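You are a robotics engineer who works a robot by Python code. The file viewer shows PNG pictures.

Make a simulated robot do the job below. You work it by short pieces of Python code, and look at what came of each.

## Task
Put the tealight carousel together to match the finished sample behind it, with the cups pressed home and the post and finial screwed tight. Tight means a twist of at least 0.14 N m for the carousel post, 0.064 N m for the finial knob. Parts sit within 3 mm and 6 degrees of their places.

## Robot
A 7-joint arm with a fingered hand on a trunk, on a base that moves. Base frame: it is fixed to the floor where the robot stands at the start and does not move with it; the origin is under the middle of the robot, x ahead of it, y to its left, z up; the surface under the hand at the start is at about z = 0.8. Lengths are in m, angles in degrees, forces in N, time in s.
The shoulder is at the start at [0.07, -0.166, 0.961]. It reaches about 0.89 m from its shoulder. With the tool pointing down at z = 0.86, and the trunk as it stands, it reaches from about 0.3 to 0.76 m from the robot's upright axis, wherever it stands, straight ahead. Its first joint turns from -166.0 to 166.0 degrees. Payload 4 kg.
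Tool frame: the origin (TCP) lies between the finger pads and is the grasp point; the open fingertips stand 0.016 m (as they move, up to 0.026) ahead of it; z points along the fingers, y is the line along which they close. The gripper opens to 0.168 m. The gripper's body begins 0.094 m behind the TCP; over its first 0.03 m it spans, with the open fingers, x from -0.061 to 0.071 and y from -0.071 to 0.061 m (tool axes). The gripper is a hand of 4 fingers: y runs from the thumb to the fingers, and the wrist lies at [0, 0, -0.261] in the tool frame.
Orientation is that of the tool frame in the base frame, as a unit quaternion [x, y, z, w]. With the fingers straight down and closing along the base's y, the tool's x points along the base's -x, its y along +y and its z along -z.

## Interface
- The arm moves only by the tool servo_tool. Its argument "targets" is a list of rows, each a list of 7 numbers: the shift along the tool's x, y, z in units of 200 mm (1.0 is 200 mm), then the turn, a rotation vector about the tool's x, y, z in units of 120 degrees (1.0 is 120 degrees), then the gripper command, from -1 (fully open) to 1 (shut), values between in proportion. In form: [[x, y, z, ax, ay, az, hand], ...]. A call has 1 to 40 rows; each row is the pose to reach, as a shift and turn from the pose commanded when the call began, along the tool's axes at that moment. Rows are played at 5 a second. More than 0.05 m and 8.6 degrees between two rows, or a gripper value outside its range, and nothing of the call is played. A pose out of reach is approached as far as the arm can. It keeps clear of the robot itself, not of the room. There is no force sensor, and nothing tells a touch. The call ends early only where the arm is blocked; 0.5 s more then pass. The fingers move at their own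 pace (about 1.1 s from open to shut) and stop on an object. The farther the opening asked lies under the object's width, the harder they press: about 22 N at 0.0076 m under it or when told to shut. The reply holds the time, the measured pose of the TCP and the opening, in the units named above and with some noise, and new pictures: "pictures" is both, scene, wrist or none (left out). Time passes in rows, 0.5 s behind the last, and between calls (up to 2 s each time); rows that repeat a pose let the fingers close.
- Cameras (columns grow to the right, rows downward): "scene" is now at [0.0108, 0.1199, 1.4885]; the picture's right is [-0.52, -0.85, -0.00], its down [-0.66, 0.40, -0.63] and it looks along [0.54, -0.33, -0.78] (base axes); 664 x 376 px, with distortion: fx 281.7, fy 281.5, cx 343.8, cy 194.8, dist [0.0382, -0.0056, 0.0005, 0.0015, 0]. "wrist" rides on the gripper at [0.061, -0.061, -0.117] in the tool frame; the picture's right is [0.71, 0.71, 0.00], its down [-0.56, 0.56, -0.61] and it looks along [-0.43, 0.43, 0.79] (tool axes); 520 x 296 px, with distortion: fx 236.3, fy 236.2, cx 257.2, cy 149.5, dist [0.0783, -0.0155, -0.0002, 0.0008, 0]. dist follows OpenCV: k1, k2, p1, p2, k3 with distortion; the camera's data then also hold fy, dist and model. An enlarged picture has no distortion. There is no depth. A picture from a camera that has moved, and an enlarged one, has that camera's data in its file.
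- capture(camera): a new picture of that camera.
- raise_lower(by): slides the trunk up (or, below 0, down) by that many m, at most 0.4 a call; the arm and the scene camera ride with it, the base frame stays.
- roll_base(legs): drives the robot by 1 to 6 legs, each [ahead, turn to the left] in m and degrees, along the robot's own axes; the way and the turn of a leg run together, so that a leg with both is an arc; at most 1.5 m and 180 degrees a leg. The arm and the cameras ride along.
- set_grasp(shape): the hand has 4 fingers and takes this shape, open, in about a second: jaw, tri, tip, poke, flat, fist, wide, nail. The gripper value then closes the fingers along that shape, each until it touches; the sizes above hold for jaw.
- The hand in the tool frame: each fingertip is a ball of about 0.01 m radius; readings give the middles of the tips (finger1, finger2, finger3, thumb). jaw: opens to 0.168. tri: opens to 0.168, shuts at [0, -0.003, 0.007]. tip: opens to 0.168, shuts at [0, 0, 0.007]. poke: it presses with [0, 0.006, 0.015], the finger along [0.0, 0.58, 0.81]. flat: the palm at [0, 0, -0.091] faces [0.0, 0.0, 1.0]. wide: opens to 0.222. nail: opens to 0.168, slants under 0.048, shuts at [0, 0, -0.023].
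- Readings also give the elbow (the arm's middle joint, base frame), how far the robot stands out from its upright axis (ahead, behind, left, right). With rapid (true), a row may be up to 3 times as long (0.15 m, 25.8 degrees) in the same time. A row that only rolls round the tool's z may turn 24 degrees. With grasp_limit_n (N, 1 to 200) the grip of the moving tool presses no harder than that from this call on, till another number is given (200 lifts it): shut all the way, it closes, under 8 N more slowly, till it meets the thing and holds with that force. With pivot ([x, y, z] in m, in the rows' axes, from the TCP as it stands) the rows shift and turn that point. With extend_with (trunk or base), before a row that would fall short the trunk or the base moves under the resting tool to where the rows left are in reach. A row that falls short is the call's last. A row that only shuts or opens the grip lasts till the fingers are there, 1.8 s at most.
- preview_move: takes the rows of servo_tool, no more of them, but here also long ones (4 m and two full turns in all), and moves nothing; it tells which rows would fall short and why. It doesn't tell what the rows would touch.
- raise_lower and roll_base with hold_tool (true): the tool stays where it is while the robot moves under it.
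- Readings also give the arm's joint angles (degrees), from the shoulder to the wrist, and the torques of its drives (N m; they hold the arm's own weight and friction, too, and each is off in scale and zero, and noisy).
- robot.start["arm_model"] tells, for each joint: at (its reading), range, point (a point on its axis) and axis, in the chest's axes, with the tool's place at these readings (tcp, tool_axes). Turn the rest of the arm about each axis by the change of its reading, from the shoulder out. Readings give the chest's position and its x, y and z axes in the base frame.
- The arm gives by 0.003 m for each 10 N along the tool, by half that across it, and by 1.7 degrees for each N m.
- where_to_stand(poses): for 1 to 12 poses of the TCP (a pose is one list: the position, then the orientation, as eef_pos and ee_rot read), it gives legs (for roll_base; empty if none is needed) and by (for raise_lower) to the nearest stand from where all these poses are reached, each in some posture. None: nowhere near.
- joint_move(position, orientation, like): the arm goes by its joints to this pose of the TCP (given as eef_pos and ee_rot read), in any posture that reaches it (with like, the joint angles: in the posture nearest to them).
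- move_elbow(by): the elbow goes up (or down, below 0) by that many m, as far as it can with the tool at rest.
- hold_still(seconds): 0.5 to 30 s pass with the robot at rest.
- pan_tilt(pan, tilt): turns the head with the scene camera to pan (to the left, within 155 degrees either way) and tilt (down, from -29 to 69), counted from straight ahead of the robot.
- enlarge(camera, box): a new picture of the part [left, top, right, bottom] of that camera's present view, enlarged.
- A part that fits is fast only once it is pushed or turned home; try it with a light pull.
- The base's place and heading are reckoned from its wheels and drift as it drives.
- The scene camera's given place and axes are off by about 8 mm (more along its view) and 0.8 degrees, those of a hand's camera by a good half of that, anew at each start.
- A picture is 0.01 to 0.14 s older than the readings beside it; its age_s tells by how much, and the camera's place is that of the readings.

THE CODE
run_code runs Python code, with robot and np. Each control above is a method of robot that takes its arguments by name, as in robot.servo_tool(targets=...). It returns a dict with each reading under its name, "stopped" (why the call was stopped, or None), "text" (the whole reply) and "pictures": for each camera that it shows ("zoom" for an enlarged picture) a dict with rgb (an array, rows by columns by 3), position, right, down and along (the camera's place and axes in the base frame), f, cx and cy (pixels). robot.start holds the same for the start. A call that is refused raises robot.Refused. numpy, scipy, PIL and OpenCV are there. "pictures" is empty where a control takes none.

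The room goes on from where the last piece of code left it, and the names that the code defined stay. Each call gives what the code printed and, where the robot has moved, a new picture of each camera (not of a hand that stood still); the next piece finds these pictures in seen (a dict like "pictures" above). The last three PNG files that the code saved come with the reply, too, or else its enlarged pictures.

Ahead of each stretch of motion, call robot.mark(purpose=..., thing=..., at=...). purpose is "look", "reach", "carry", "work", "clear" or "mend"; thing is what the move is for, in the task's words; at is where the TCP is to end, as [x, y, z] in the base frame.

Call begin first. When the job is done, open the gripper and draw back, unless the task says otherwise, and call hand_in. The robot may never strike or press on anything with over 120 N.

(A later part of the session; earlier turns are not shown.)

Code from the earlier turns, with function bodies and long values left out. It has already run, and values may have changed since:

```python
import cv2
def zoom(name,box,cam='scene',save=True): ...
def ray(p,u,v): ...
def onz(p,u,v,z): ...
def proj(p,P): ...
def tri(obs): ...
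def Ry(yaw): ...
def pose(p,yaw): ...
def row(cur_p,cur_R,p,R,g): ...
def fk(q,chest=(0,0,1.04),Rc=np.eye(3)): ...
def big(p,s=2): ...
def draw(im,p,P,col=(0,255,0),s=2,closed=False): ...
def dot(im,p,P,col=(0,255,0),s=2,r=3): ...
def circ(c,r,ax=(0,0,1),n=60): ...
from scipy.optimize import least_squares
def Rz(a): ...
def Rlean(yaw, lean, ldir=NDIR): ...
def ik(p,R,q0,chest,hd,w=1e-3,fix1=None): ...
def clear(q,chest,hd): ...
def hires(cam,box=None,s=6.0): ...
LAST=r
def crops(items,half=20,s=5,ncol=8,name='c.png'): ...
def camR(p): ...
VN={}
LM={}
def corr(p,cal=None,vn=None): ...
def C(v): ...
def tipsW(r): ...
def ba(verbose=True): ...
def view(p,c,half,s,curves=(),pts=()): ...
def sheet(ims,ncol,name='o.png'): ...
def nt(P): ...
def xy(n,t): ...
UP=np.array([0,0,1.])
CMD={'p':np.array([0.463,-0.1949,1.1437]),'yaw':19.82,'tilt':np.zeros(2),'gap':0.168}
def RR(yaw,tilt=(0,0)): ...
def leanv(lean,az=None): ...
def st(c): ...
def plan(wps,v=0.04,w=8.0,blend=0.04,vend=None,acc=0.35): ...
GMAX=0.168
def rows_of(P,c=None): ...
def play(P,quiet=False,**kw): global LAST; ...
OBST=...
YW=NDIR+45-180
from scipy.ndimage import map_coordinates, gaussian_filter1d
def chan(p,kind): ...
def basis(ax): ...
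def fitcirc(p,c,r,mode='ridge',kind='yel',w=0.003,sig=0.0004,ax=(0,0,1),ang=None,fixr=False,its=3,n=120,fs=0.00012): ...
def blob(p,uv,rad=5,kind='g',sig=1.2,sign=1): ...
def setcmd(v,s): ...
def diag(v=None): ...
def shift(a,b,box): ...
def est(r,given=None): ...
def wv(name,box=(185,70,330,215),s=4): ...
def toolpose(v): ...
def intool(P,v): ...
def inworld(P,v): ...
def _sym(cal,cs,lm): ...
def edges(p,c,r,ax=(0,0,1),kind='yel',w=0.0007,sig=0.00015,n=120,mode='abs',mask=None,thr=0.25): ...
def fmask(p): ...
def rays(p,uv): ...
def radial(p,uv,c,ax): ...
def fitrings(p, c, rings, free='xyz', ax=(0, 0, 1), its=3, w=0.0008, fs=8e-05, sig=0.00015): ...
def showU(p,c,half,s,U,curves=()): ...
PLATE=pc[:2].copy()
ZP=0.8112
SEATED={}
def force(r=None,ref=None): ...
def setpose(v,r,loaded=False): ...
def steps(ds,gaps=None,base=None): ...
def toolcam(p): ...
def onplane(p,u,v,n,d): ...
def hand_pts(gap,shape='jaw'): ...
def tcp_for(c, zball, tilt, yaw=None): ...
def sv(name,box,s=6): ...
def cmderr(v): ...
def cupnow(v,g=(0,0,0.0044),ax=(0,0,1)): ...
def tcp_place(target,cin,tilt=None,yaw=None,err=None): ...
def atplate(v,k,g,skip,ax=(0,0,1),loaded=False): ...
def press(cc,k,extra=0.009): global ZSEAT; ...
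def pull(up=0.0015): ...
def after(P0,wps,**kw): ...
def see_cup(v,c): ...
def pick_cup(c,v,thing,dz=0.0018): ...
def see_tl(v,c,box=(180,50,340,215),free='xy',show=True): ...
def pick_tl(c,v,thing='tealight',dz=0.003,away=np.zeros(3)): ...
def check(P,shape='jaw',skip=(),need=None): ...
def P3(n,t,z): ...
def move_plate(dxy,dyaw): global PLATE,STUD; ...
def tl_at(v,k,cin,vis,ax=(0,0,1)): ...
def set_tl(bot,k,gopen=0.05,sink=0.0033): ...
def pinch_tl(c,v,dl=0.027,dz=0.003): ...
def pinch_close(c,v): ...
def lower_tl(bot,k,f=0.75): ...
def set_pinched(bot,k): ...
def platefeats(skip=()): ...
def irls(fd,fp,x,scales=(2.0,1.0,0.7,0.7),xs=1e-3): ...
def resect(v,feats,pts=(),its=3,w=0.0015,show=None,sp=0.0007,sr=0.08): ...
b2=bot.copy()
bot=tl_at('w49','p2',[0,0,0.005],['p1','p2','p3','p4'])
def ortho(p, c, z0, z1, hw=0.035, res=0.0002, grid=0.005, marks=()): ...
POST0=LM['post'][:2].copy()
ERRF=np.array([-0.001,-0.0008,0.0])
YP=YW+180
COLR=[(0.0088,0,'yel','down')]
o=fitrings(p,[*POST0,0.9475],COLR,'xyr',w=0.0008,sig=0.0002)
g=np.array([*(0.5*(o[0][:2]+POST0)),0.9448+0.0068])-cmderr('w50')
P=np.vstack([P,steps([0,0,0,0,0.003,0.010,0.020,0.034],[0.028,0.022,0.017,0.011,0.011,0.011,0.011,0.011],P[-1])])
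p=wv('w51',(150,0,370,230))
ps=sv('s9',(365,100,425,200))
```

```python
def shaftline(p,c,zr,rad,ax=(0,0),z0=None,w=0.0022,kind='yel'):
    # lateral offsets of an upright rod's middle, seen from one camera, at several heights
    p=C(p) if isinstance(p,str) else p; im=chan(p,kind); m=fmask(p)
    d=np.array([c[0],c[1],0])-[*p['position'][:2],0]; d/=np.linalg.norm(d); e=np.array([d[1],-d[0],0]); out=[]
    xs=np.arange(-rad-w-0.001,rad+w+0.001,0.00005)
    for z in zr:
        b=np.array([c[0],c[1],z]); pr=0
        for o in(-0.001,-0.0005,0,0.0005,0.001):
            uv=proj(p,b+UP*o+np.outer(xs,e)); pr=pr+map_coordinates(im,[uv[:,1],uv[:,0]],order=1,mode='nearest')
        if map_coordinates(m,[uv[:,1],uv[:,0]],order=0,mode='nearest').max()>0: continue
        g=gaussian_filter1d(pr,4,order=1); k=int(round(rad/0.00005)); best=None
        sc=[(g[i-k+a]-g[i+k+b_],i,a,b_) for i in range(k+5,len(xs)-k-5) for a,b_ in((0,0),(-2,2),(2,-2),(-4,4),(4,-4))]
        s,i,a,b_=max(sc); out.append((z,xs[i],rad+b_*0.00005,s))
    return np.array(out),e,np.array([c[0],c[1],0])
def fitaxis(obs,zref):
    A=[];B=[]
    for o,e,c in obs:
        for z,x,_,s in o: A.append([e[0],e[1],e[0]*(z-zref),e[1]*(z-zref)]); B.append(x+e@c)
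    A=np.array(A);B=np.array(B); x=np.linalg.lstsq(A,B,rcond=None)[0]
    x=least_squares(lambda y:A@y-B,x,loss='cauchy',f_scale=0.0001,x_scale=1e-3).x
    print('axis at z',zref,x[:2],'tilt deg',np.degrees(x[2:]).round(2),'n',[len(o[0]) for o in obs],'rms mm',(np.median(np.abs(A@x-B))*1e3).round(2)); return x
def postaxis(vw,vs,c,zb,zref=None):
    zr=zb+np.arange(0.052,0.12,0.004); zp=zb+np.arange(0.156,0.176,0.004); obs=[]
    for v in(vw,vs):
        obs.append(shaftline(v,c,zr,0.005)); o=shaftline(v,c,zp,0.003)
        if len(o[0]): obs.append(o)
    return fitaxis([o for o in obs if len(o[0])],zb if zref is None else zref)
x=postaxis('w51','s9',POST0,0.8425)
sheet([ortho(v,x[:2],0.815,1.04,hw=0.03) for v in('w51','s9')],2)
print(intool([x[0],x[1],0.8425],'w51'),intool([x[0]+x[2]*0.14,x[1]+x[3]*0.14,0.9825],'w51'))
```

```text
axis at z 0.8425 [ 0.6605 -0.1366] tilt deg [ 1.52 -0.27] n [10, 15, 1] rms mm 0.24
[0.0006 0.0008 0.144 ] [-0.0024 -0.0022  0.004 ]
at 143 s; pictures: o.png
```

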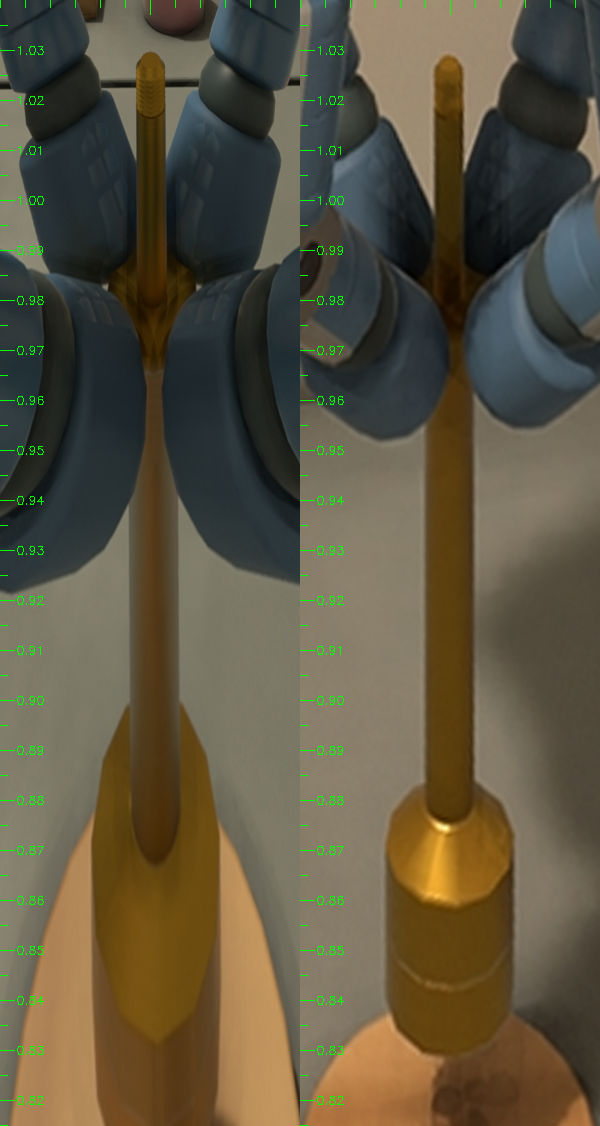

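```python
def shaftline(p,c,zr,rad,w=0.002,dr=0.0004,usemask=True):
    p=C(p) if isinstance(p,str) else p; a=p['rgb'].astype(np.float32); m=fmask(p)
    d=np.array([c[0],c[1],0])-[*p['position'][:2],0]; d/=np.linalg.norm(d); e=np.array([d[1],-d[0],0]); out=[]
    st_=0.00005; xs=np.arange(-rad-w-0.001,rad+w+0.001,st_)
    for z in zr:
        b=np.array([c[0],c[1],z]); pr=0
        for o in(-0.001,-0.0005,0,0.0005,0.001):
            uv=proj(p,b+UP*o+np.outer(xs,e)); pr=pr+np.stack([map_coordinates(a[...,k],[uv[:,1],uv[:,0]],order=1,mode='nearest') for k in range(3)],1)
        if usemask and map_coordinates(m,[uv[:,1],uv[:,0]],order=0,mode='nearest').max()>0: continue
        g=np.linalg.norm(gaussian_filter1d(pr,3,order=1,axis=0),axis=1); best=(0,0,0)
        for k in range(int((rad-dr)/st_),int((rad+dr)/st_)+1):
            sc=np.sqrt(g[:-2*k]*g[2*k:]); i=sc.argmax()
            if sc[i]>best[0]: best=(sc[i],xs[i+k],k*st_)
        out.append((z,best[1],best[2],best[0]))
    return np.array(out).reshape(-1,4),e,np.array([c[0],c[1],0])
def postaxis(vw,vs,c,zb,verbose=False):
    obs=[shaftline(vs,c,zb+np.arange(0.05,0.11,0.005),0.0049),shaftline(vs,c,zb+np.arange(0.004,0.028,0.004),0.0126,dr=0.0006),shaftline(vs,c,zb+np.arange(0.16,0.182,0.004),0.0029,usemask=False),
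         shaftline(vw,c,zb+np.arange(0.062,0.095,0.005),0.0049),shaftline(vw,c,zb+np.arange(0.015,0.034,0.004),0.0126,dr=0.0006),shaftline(vw,c,zb+np.arange(0.166,0.182,0.003),0.0029,usemask=False)]
    if verbose:
        for o in obs: print((o[0][:,1]*1e3).round(2))
    return fitaxis([o for o in obs if len(o[0])],zb)
x=postaxis('w51','s9',POST0,0.8425,True)
pin=intool([x[0],x[1],0.8425],'w51'); print(pin)
for k in('post','collar','shaft'): del OBST[k]
del OBST['foot']; OBST['stand']=(POST0,0.031,0.79,0.82)
ERRP=np.array([-0.0008,-0.0008,-0.0005])
h=tcp_place([*PLATE,0.8235+0.005],pin)
P=plan([dict(d=[-0.004,0.004,0.028],blend=0.02),dict(p=[h[0]+0.004,h[1]-0.004,1.016],blend=0.016),dict(p=h,v=0.015)],v=0.03,acc=0.25)
check(P,need=0.02); print(P[:,:3]-[0,0,pin[2]])
```

```text
[0.45 0.5  0.45 0.45 0.45 0.45 0.4  0.4  0.45 0.5  0.45 0.4 ]
[0.45 0.4  0.5  0.5  0.5  0.45]
[0.4  0.3  0.3  0.3  0.4  0.35]
[-0.3  -0.35 -0.4  -0.4  -0.45 -0.45]
[-0.05 -0.05 -0.1  -0.1  -0.  ]
[-1.   -1.   -1.05 -1.05 -1.1  -1.1 ]
axis at z 0.8425 [ 0.6617 -0.1369] tilt deg [-0.33  0.2 ] n [12, 6, 6, 6, 5, 6] rms mm 0.02
[-0.0003 -0.      0.144 ]
rows 14 {}
[[ 0.6611 -0.1345  0.8516]
 [ 0.6559 -0.1283  0.8656]
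 [ 0.6422 -0.1105  0.8704]
 [ 0.6256 -0.0885  0.8706]
 [ 0.6089 -0.0666  0.8708]
 [ 0.5923 -0.0446  0.8711]
 [ 0.5756 -0.0227  0.8713]
 [ 0.559  -0.0007  0.8716]
 [ 0.5423  0.0212  0.8718]
 [ 0.5302  0.037   0.8636]
 [ 0.5281  0.0392  0.8495]
 [ 0.5272  0.0402  0.8392]
 [ 0.5265  0.0408  0.8324]
 [ 0.5262  0.0411  0.829 ]]
at 143 s; pictures: none, as the robot has not moved
```

```python
TL0=np.array([0.2,0.1])
h=tcp_place([*PLATE,0.8235+0.005],pin,tilt=TL0-[0.22,0])
P=plan([dict(d=[-0.004,0.004,0.028],blend=0.02),dict(p=[h[0]+0.004,h[1]-0.004,1.016],tilt=TL0,blend=0.016),dict(p=h,v=0.015)],v=0.03,acc=0.25)
robot.mark(purpose='carry',thing='carousel post',at=[float(x) for x in h])
play(P); REF=LAST
def look_post(n,zb,show=True):
    vw,vs='w%d'%n,'s%d'%n
    p=wv(vw,(150,0,370,230)); diag(vw); ps=sv(vs,(300,130,385,255))
    F=[([*PLATE,ZP],0.0813,'gray','down')]+[(SEATED[j],0.0218,'yel','down') for j in SEATED]
    p=resect(vw,F,w=0.002,its=3,sp=0.001); Uw=resect.U
    ps=resect(vs,F,w=0.001,its=2,sp=0.001,sr=0.03); Us=resect.U
    x=postaxis(vw,vs,PLATE,zb); print('foot off mm',((x[:2]-PLATE)*1e3).round(2),'cmderr',(cmderr(vw)*1e3).round(1))
    if show: sheet([ortho(v,PLATE,0.795,1.025,hw=0.04) for v in(vw,vs)]+[showU(p,(440,450),(300,450),1.2,Uw)],3)
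    return x
x=look_post(52,0.8285)
```

```text
t 146.8 rows 14 cmd [0.5265 0.0412 0.973 ] 26.9 err mm [-1.7  0.1 -0.8] deg [ 0.02 -0.05  0.03] gap 0.0232 stopped None
  q [84.3, -90.6, 11.2, 109.9, -0.4, 58.8, -90.5] tau [0.12, 0.16, -9.27, -9.6, -0.09, -0.04, 0.02] chest z 1.1007
  tips [[0.0165, 0.0, 0.0039], [0.0004, 0.0166, 0.0039], [-0.0152, -0.0003, 0.0036], [-0.0005, -0.0163, 0.0051]]
fk-cmd [-1.3 -0.2 -0. ] read-cmd [-1.7  0.1 -0.8] cam-cmd [ 0.2 -0.2  0.8] [-0.04 -0.02 -0.01]
resect w52 [ 0.08 -0.26 -0.46] [ 0.02 -0.02  0.01] inl 151 of 158 [33, 37, 42, 14, 32]
resect s52 [ 0.5  -0.22 -0.8 ] [-0.  0. -0.] inl 258 of 289 [91, 48, 51, 51, 48]
axis at z 0.8285 [0.5241 0.04  ] tilt deg [0.51 0.61] n [10, 6, 6, 6, 5, 6] rms mm 0.05
foot off mm [-1.58 -0.45] cmderr [-1.3 -0.4 -0.5]
at 147 s; pictures: scene, wrist
```

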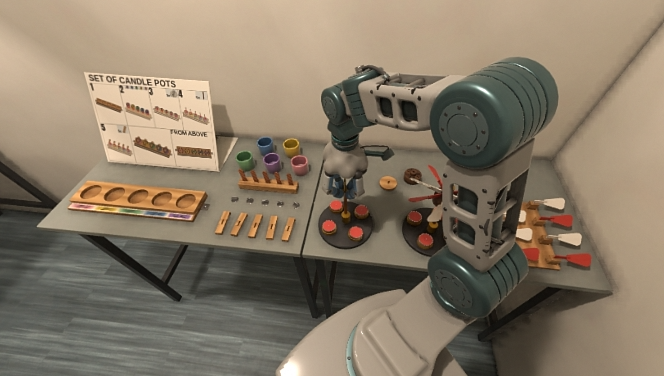

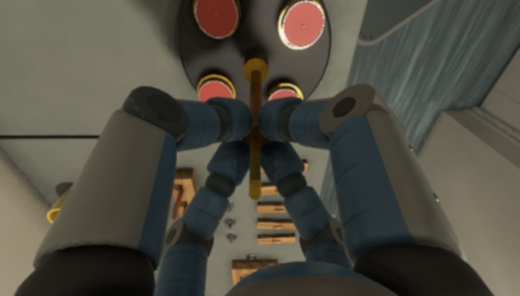

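View /workdir/runs/start0/o.png

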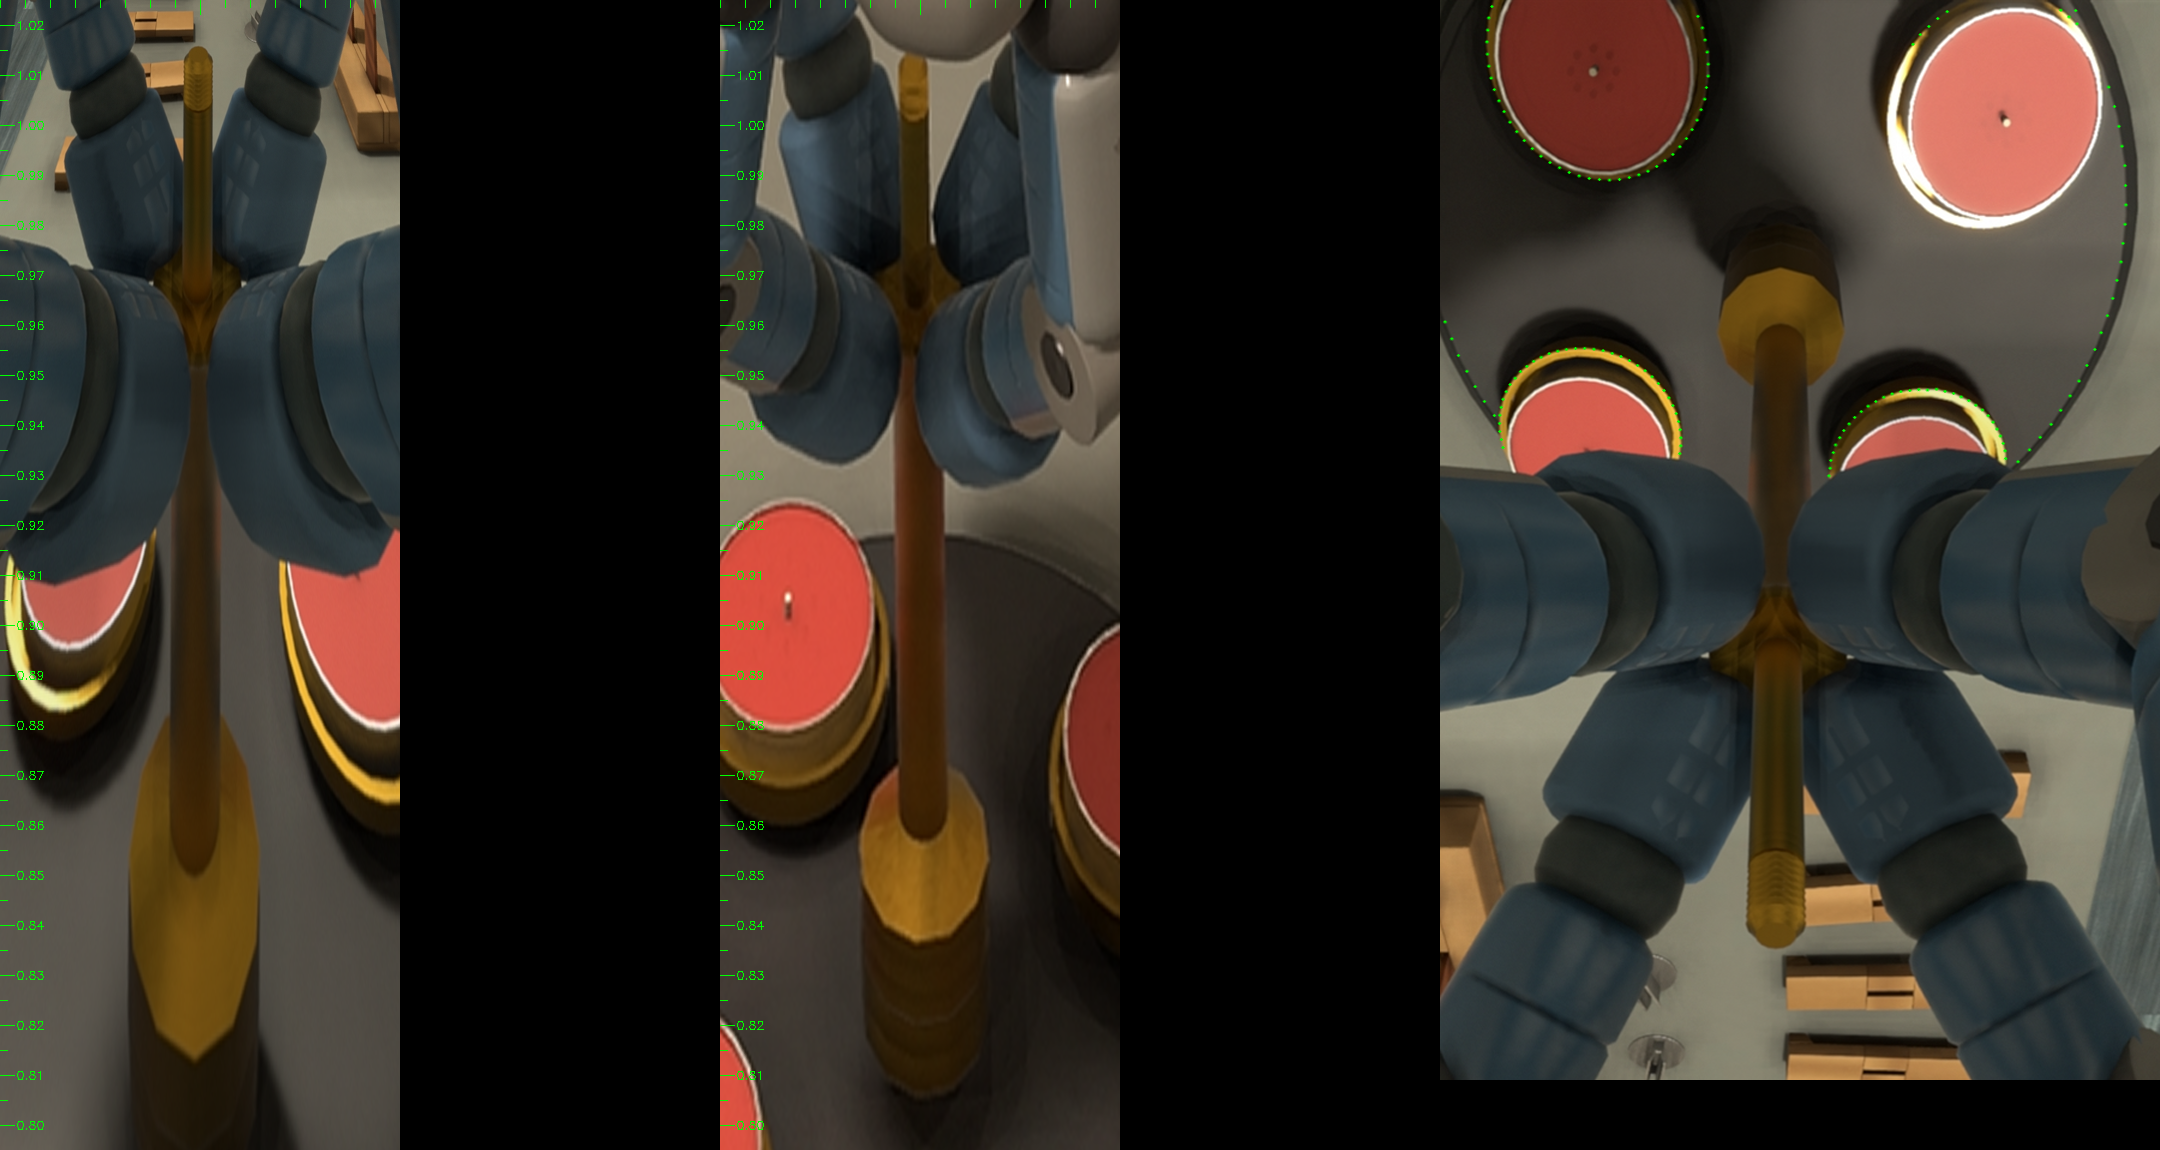

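```python
d=np.array([0.0013,0.0004,0])
P=steps([d*0.8-UP*0.0015,d-UP*0.0035,d-UP*0.0055,d*0.9-UP*0.0075,d*0.4-UP*0.009-np.array([0,0.0005,0])])
robot.mark(purpose='carry',thing='carousel post',at=[float(x) for x in P[-1][:3]])
play(P); print(force(ref=REF))
def post_z(vs,c,zb):
    # height of the foot's bottom from the shoulder of the foot (a ring 31 mm up) seen by the head camera
    p=C(vs); o=fitrings(p,[c[0],c[1],zb+0.0375],[(0.0049,0,'gray','abs')],'xy',w=0.001,sig=0.0002)
    return o
def zshift(va,vb,ca,cb,zb,show=False):
    # vertical shift of the post between two head views, from the rectified foot and collar
    A=ortho(va,ca,zb+0.012,zb+0.05,hw=0.0125,res=0.0001,grid=1).astype(np.float32)[:,30:-30]; B=ortho(vb,cb,zb-0.008,zb+0.056,hw=0.0125,res=0.0001,grid=1).astype(np.float32)[:,20:-20]
    m=cv2.matchTemplate(B[15:],A[15:],cv2.TM_CCOEFF_NORMED); j,i=np.unravel_index(m.argmax(),m.shape); return -(j-60)*0.0001,round(float(m.max()),2)
def look_post(n,zb,show=True):
    vw,vs='w%d'%n,'s%d'%n
    p=wv(vw,(150,0,370,230)); diag(vw); ps=sv(vs,(300,130,385,255))
    F=[([*PLATE,ZP],0.0813,'gray','down')]+[(SEATED[j],0.0218,'yel','down') for j in SEATED]
    p=resect(vw,F,w=0.002,its=3,sp=0.0015)
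    ps=resect(vs,F,w=0.001,its=2,sp=0.001,sr=0.03)
    x=postaxis(vw,vs,PLATE,zb); print('foot off mm',((x[:2]-PLATE)*1e3).round(2),'cmderr',(cmderr(vw)*1e3).round(1))
    if show: sheet([ortho(v,PLATE,0.795,1.025,hw=0.03) for v in(vw,vs)],2)
    return x
x0=x; x=look_post(53,0.82); print('dz',zshift('s52','s53',x0[:2]+x0[2:]*0.03,x[:2]+x[2:]*0.03,0.8285))
```

```text
t 148.3 rows 5 cmd [0.527  0.0409 0.964 ] 26.9 err mm [-1.  -0.9 -0.3] deg [ 0.02 -0.05  0.03] gap 0.0226 stopped None
  q [84.4, -90.5, 12.2, 110.7, -0.3, 57.0, -90.7] tau [-0.1, 0.11, -9.47, -9.81, 0.08, 0.1, 0.02] chest z 1.1007
  tips [[0.0165, 0.0, 0.0039], [0.0004, 0.0166, 0.0039], [-0.0152, -0.0003, 0.0036], [-0.0005, -0.0163, 0.0051]]
[ 0.1 -0.2 -0.7]
fk-cmd [-0.9 -1.2 -0.7] read-cmd [-1.  -0.9 -0.3] cam-cmd [ 0.  -0.1  0.1] [0.   0.01 0.04]
resect w53 [-0.51 -0.39 -0.74] [ 0.01 -0.01 -0.  ] inl 143 of 148 [30, 33, 45, 15, 25]
resect s53 [ 0.47 -0.23 -0.78] [-0.  0.  0.] inl 256 of 286 [88, 48, 51, 51, 48]
axis at z 0.82 [0.5253 0.0406] tilt deg [ 0.18 -0.22] n [10, 6, 6, 5, 5, 6] rms mm 0.05
foot off mm [-0.37  0.14] cmderr [-1.5 -1.5 -1.2]
dz (np.float64(-0.0098), 0.97)
at 148 s; pictures: scene, wrist, o.png
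```

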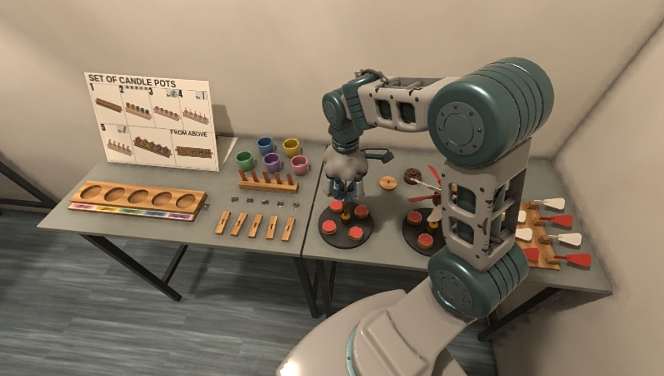

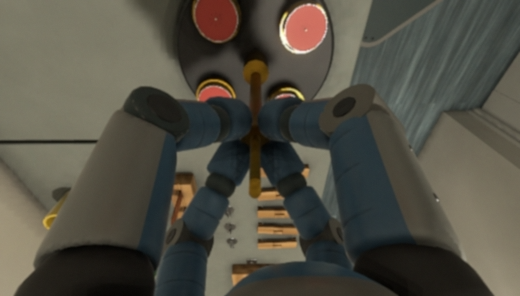

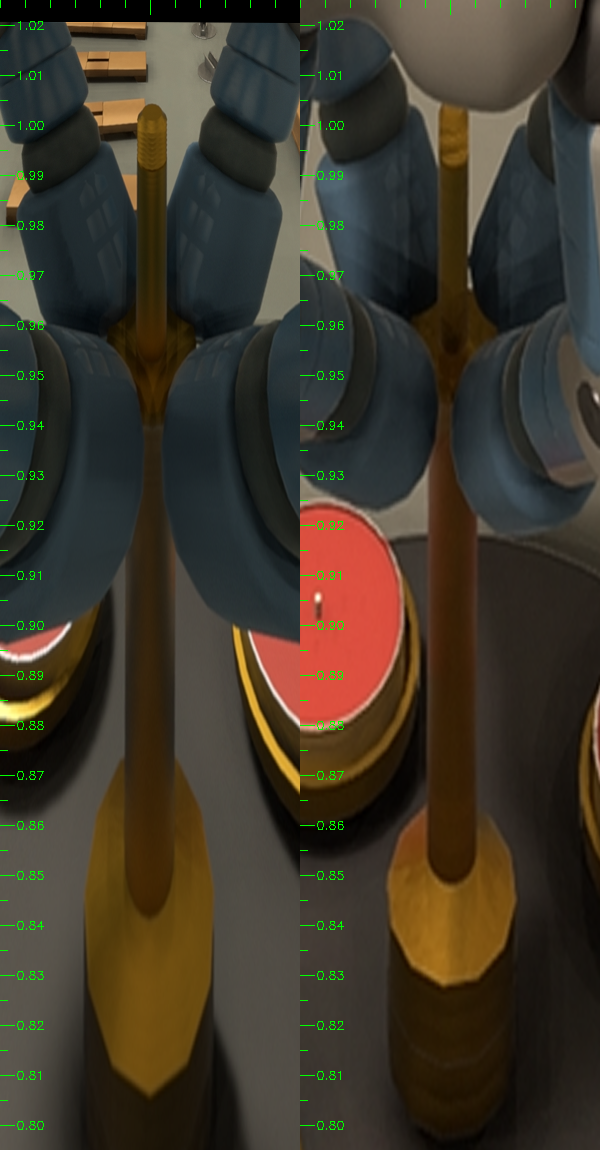

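```python
P=steps([[0.0001,0.0002,-0.0015],[0.0002,0.0003,-0.003],[0.0002,0.0003,-0.0045]])
robot.mark(purpose='carry',thing='carousel post',at=[float(x) for x in P[-1][:3]])
play(P); print(force(ref=REF))
x1=x; x=look_post(54,0.816); print('dz',zshift('s53','s54',x1[:2]+x1[2:]*0.03,x[:2]+x[2:]*0.03,0.8187))
sheet([ortho('s54',PLATE,0.79,0.87,hw=0.03,res=0.0001),ortho('s1',LM['sfin'],0.79,0.87,hw=0.03,res=0.0001)],2,'a.png')
```

```text
t 149.1 rows 3 cmd [0.5272 0.0412 0.9595] 26.9 err mm [-0.2 -0.7  1.4] deg [ 0.02 -0.05  0.03] gap 0.0226 stopped None
  q [84.4, -90.5, 12.4, 110.9, -0.3, 56.6, -90.7] tau [-0.07, 0.18, -7.87, -7.71, 0.11, -0.11, 0.03] chest z 1.1008
  tips [[0.0165, 0.0, 0.0039], [0.0004, 0.0166, 0.0039], [-0.0152, -0.0003, 0.0036], [-0.0005, -0.0163, 0.0051]]
[0.8 0.2 4.5]
fk-cmd [-1.4 -1.5  1.8] read-cmd [-0.2 -0.7  1.4] cam-cmd [-1.4 -0.  -0.3] [-0.02 -0.01  0.01]
resect w54 [-0.08 -0.07  0.31] [ 0.01 -0.03 -0.  ] inl 138 of 148 [31, 33, 44, 17, 23]
resect s54 [ 0.46 -0.23 -0.74] [-0.  0.  0.] inl 263 of 295 [92, 49, 52, 53, 49]
axis at z 0.816 [0.5256 0.0405] tilt deg [ 0.04 -0.  ] n [11, 6, 6, 6, 5, 6] rms mm 0.05
foot off mm [-0.07  0.03] cmderr [-1.6 -1.2  1.8]
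dz (np.float64(-0.0011), 1.0)
at 149 s; pictures: scene, wrist, o.png, a.png
```

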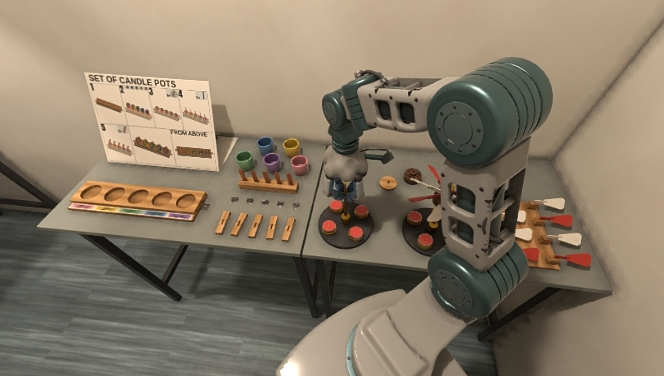

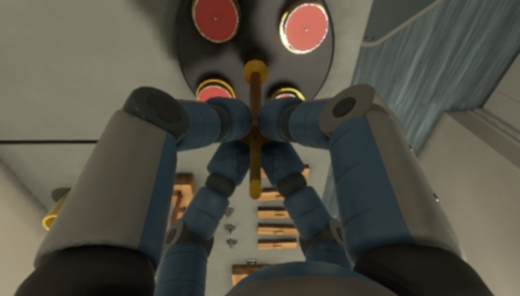

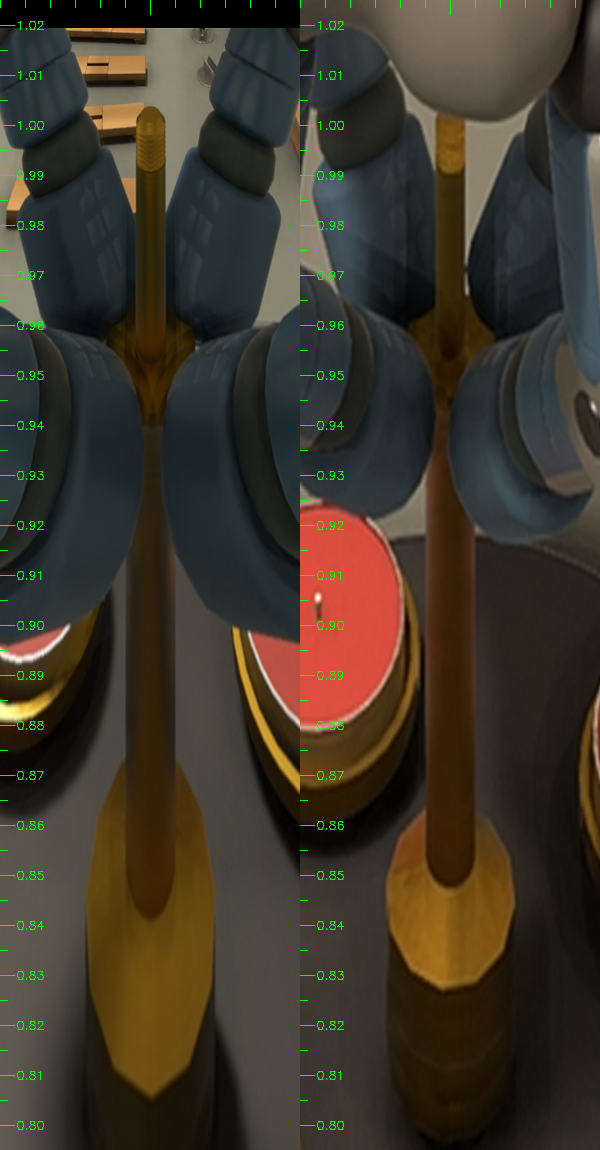

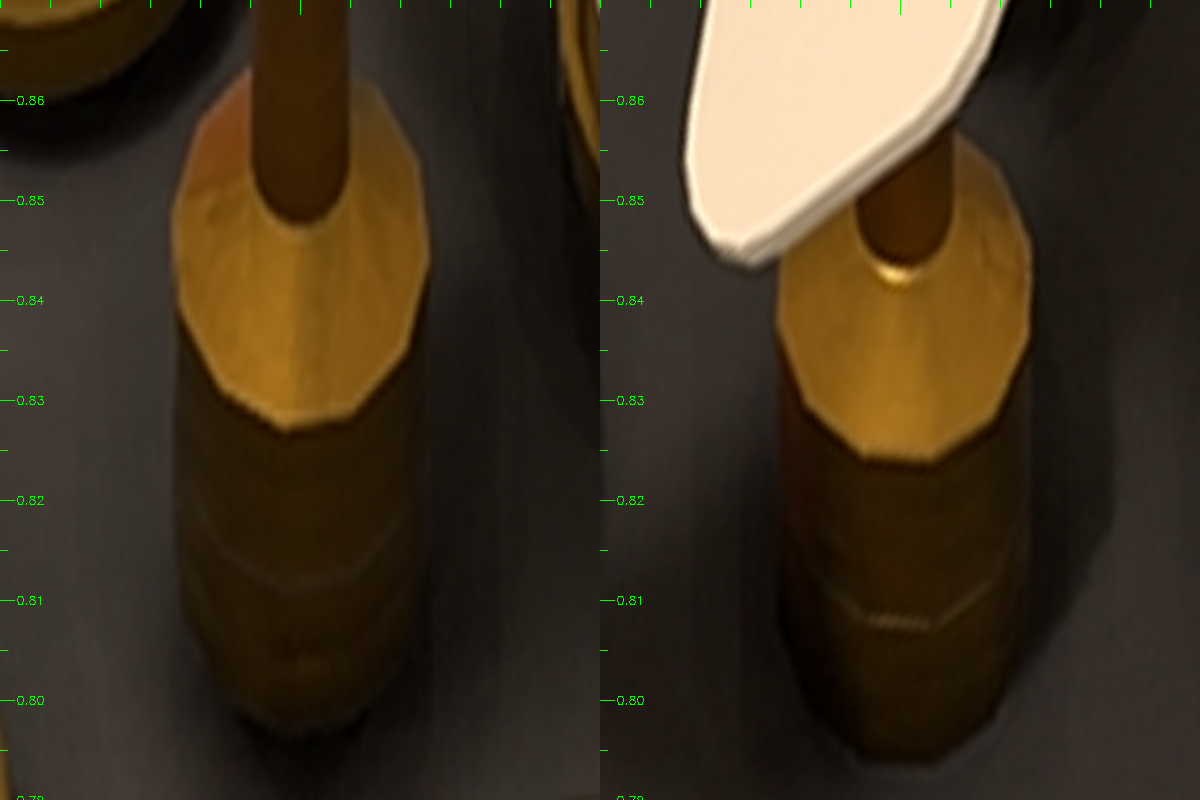

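```python
def spin(dyaw,dz=0.0,step=23.5,base=None,gaps=None):
    s=st(CMD) if base is None else base; n=1
    while True:
        k=np.arange(n); sp=np.minimum(1,np.minimum((k+1)*0.5,(n-k)*0.5))
        if sp.sum()*step>=abs(dyaw): break
        n+=1
    u=np.cumsum(sp)/sp.sum(); P=np.tile(s,(n,1)); P[:,3]+=dyaw*u; P[:,2]+=dz*u
    if gaps is not None:
        for i,g_ in gaps.items(): P[i:,6]=g_
    return P
def rows_of(P,c=None):
    c=c or CMD; R=RR(c['yaw'],c['tilt']); out=[]; prev=np.zeros(3)
    for s in P:
        r=row(c['p'],R,s[:3],RR(s[3],s[4:6]),np.clip(1-2*s[6]/GMAX,-1,1)); a=np.array(r[3:6])*120; n=np.linalg.norm(a)
        if n>1e-6:
            alt=a*(1-360/n)
            if np.linalg.norm(alt-prev)<np.linalg.norm(a-prev): a=alt
        prev=a; r[3:6]=[float(v) for v in a/120]; out.append(r)
    return out
P=spin(-252,-0.0005); print(np.array(rows_of(P))[-3:]); print(robot.preview_move(targets=rows_of(P))['text'])
robot.mark(purpose='work',thing='carousel post (screw in)',at=[float(x) for x in P[-1][:3]])
play(P); print(force(ref=REF)); print(LAST['joints allow a turn about the tool\'s z of'])
def zpost(n):
    vs='s%d'%n; ps=sv(vs,(315,185,378,250))
    F=[([*PLATE,ZP],0.0813,'gray','down')]+[(SEATED[j],0.0218,'yel','down') for j in SEATED]
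    d=np.array([fitrings(ps,SEATED[j],[(0.0218,0,'yel','down')],'xy',w=0.001,sig=0.0003)[0][:2]-SEATED[j][:2] for j in SEATED]); rr=np.array([SEATED[j][:2]-PLATE for j in SEATED])
    print('plate shift mm',(d.mean(0)*1e3).round(2),'turn deg',np.degrees(np.mean(np.cross(rr,d)/0.057**2)).round(2))
    VN[vs]=VN['s54'].copy()
    print('dz from first rest',zshift('s54',vs,PLATE,PLATE,0.8163))
    return ortho(vs,PLATE,0.79,0.87,hw=0.03,res=0.0001)
sheet([zpost(55),ortho('s1',LM['sfin'],0.79,0.87,hw=0.03,res=0.0001)],2,'a.png')
```

```text
[[ 0.     -0.      0.0022 -0.      0.      1.8136  0.869 ]
 [ 0.     -0.      0.0024  0.     -0.      2.0045  0.869 ]
 [ 0.     -0.      0.0025  0.      0.      2.1     0.869 ]]
every row is in reach
fingertips at the last pose, as now bent (base frame): [[0.538, 0.029, 0.955], [0.515, 0.029, 0.955], [0.515, 0.052, 0.955], [0.538, 0.052, 0.954]]
t 151.9 rows 12 cmd [0.5272 0.0412 0.959 ] -225.1 err mm [-2.3  0.7  1.3] deg [-0.16  0.01 -0.22] gap 0.0227 stopped None
  q [81.8, -87.8, 11.2, 112.6, -0.4, 56.4, 161.5] tau [0.39, -0.32, -7.89, -7.98, 0.11, -0.31, 0.06] chest z 1.1003
  tips [[0.0165, 0.0, 0.0039], [0.0004, 0.0166, 0.0039], [-0.0152, -0.0003, 0.0036], [-0.0005, -0.0163, 0.0051]]
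[0.7 0.1 4.3]
[10.0, -330.0]
plate shift mm [0.  0.1] turn deg -0.01
dz from first rest (np.float64(-0.00030000000000000003), 0.95)
at 152 s; pictures: scene, wrist, a.png
```

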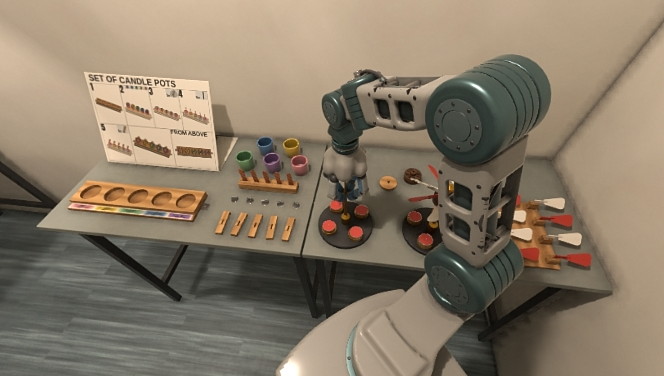

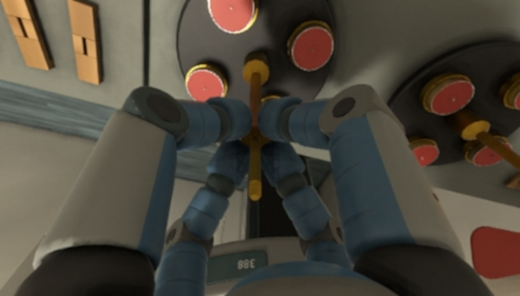

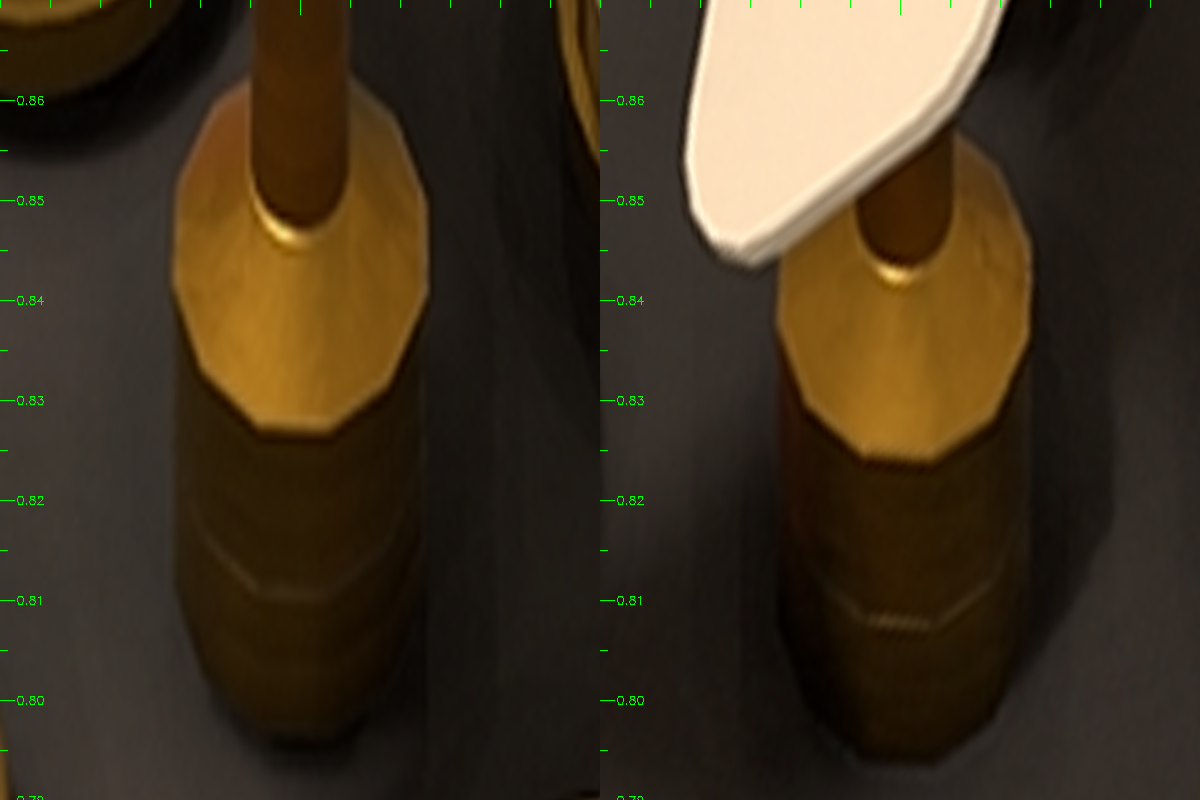

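```python
def stroke(back,fwd,dz,gopen=0.029,gnear=0.024,gshut=0.011,zre=0.0,dxy=(0,0)):
    P=steps([[dxy[0],dxy[1],zre]],[gopen])
    B=spin(back,base=P[-1]); B[-2:,6]=gnear
    Cc=steps([0],[gshut],B[-1])
    F=spin(-fwd,dz,base=Cc[-1]) if fwd else np.zeros((0,7))
    return np.vstack([P,B,Cc,F])
P=stroke(324,324,-0.0011,zre=0.0002); print(len(P))
robot.mark(purpose='work',thing='carousel post (screw in)',at=[float(x) for x in P[-1][:3]])
play(P,grasp_limit_n=8); print(force(ref=REF))
sheet([zpost(56),ortho('s1',LM['sfin'],0.79,0.87,hw=0.03,res=0.0001)],2,'a.png')
```

```text
32
t 159.7 rows 32 cmd [0.5272 0.0412 0.9581] -225.1 err mm [-2.4 -2.  -0.3] deg [-0.16  0.01 -0.22] gap 0.0266 stopped None
  q [78.5, -84.4, 9.3, 115.2, -0.4, 55.6, 161.4] tau [-0.27, 0.38, -8.56, -9.32, 0.14, -0.28, 0.09] chest z 1.0983
  tips [[0.0165, 0.0, 0.0039], [0.0004, 0.0166, 0.0039], [-0.0168, 0.0002, 0.0035], [0.0, -0.017, 0.0038]]
[-1.2 -0.4  2.8]
plate shift mm [-0.06  0.06] turn deg -0.01
dz from first rest (np.float64(-0.0015), 0.95)
at 160 s; pictures: scene, wrist, a.png
```

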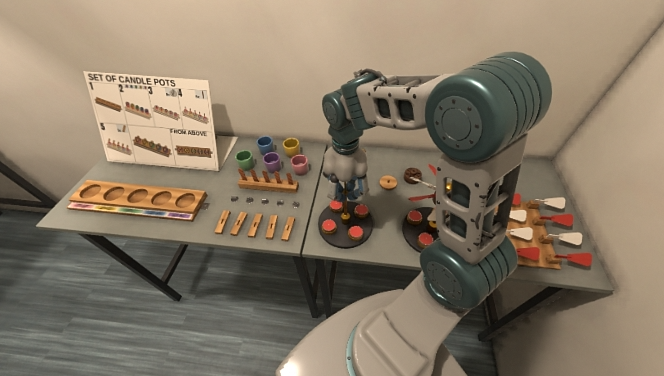

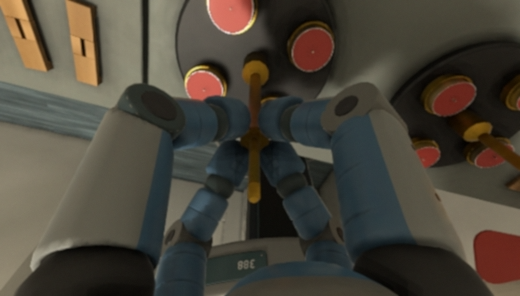

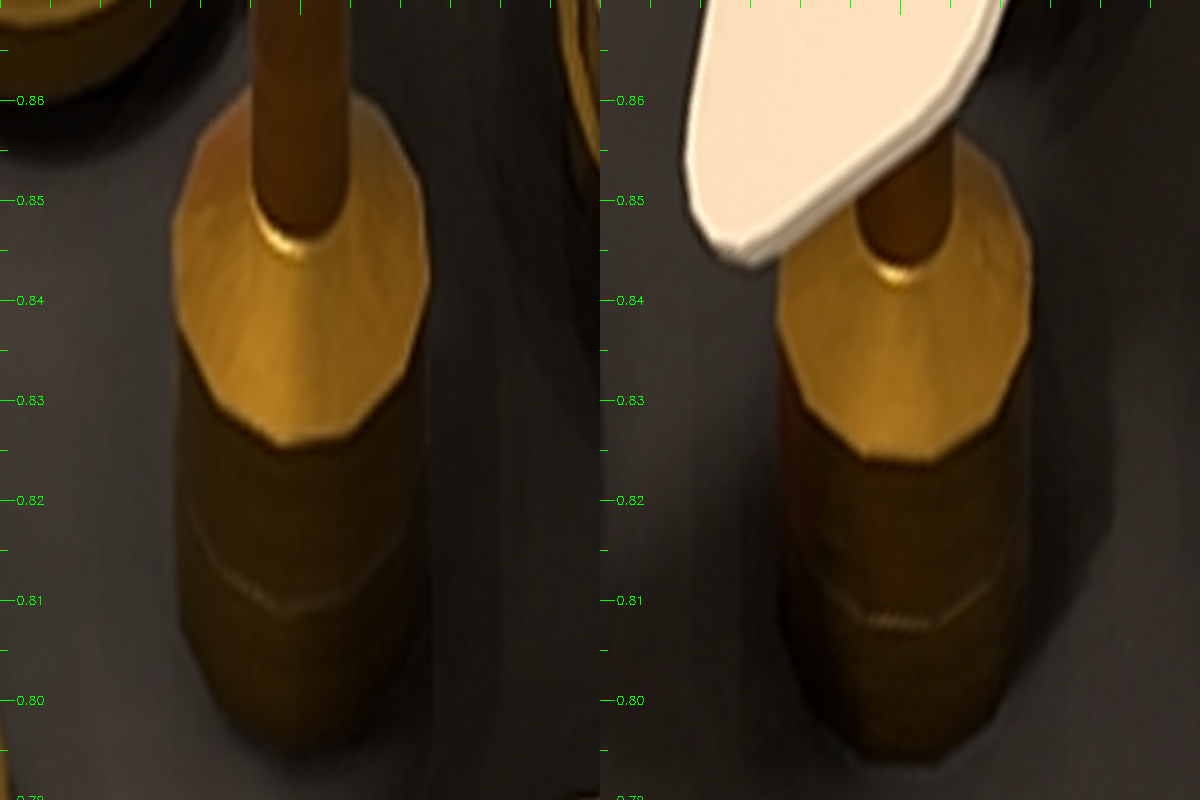

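```python
def ringz(v,c,z,r=0.0127,kind='yel',mode='down',w=0.0015,show=None):
    p=C(v); m=None
    for it in range(3):
        E=edges(p,np.array([c[0],c[1],z]),r,UP,kind,w if it==0 else 0.0008,0.0002,mode=mode,thr=0.3)
        s=least_squares(lambda x:radial(p,E,np.array([c[0],c[1],x[0]]),UP)-x[1],[z,r],loss='soft_l1',f_scale=0.0002,x_scale=1e-3); z,r=s.x
    return round(z,5),round(r,5),len(E)
SC=np.mean([LM[k][:2] for k in('sl','sf','sr','sb')],0); print(SC,LM['sfin'])
for v in('s0','s1','s2'): print('sample',v,ringz(v,SC,0.842))
for v in('s54','s55','s56'): print(v,ringz(v,PLATE,0.845))
for v in('s0','s1'): print('stand',v,ringz(v,POST0,0.8385))
```

```text
[ 0.4513 -0.2064] [ 0.4515 -0.2063  1.0217]
sample s0 (np.float64(0.84129), np.float64(0.01273), 105)
sample s1 (np.float64(0.84171), np.float64(0.01277), 85)
sample s2 (np.float64(0.84172), np.float64(0.01273), 87)
s54 (np.float64(0.84635), np.float64(0.01272), 102)
s55 (np.float64(0.84574), np.float64(0.01273), 103)
s56 (np.float64(0.84461), np.float64(0.01274), 104)
stand s0 (np.float64(0.83751), np.float64(0.01249), 102)
stand s1 (np.float64(0.83737), np.float64(0.01241), 107)
at 160 s; pictures: none, as the robot has not moved
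```

```python
for n in(57,58):
    P=stroke(324,324,-0.0011,zre=0.0002,dxy=(0.0002,0.0002) if n==57 else (0,0))
    robot.mark(purpose='work',thing='carousel post (screw in)',at=[float(x) for x in P[-1][:3]])
    play(P,grasp_limit_n=8); print(force(ref=REF))
    im=zpost(n); z=ringz('s%d'%n,PLATE,0.8446-0.0011*(n-56)); print(z)
    if z[0]<0.8429: break
sheet([im,ortho('s1',LM['sfin'],0.79,0.87,hw=0.03,res=0.0001)],2,'a.png')
```

```text
t 167.0 rows 32 cmd [0.5274 0.0414 0.9572] -225.1 err mm [-1.6 -0.9 -0.9] deg [-0.16  0.01 -0.32] gap 0.0246 stopped None
  q [81.4, -87.6, 11.3, 113.3, -0.2, 55.5, 161.7] tau [-0.18, -0.46, -9.18, -10.3, -0.15, -0.8, 0.07] chest z 1.0997
  tips [[0.0165, 0.0, 0.0039], [0.0008, 0.0162, 0.0046], [-0.0161, 0.0, 0.0045], [0.0, -0.017, 0.0038]]
[-1.8 -1.6  1.1]
plate shift mm [-0.29 -0.06] turn deg -0.02
dz from first rest (np.float64(-0.0029000000000000002), 0.95)
(np.float64(0.84324), np.float64(0.01271), 104)
t 174.8 rows 32 cmd [0.5274 0.0414 0.9563] -225.1 err mm [-1.1 -0.5 -1. ] deg [-0.11  0.11 -0.11] gap 0.025 stopped None
  q [79.6, -85.6, 10.5, 114.5, -0.3, 55.2, 161.3] tau [-0.77, -0.02, -8.56, -10.5, -0.34, -0.76, 0.08] chest z 1.0992
  tips [[0.0165, 0.0, 0.0039], [0.0001, 0.0159, 0.0041], [-0.0175, -0.0004, 0.004], [0.0, -0.017, 0.0038]]
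[-3.  -2.3  3.2]
plate shift mm [-0.07  0.02] turn deg -0.01
dz from first rest (np.float64(-0.0038), 0.95)
(np.float64(0.84239), np.float64(0.01272), 103)
at 175 s; pictures: scene, wrist, a.png
```

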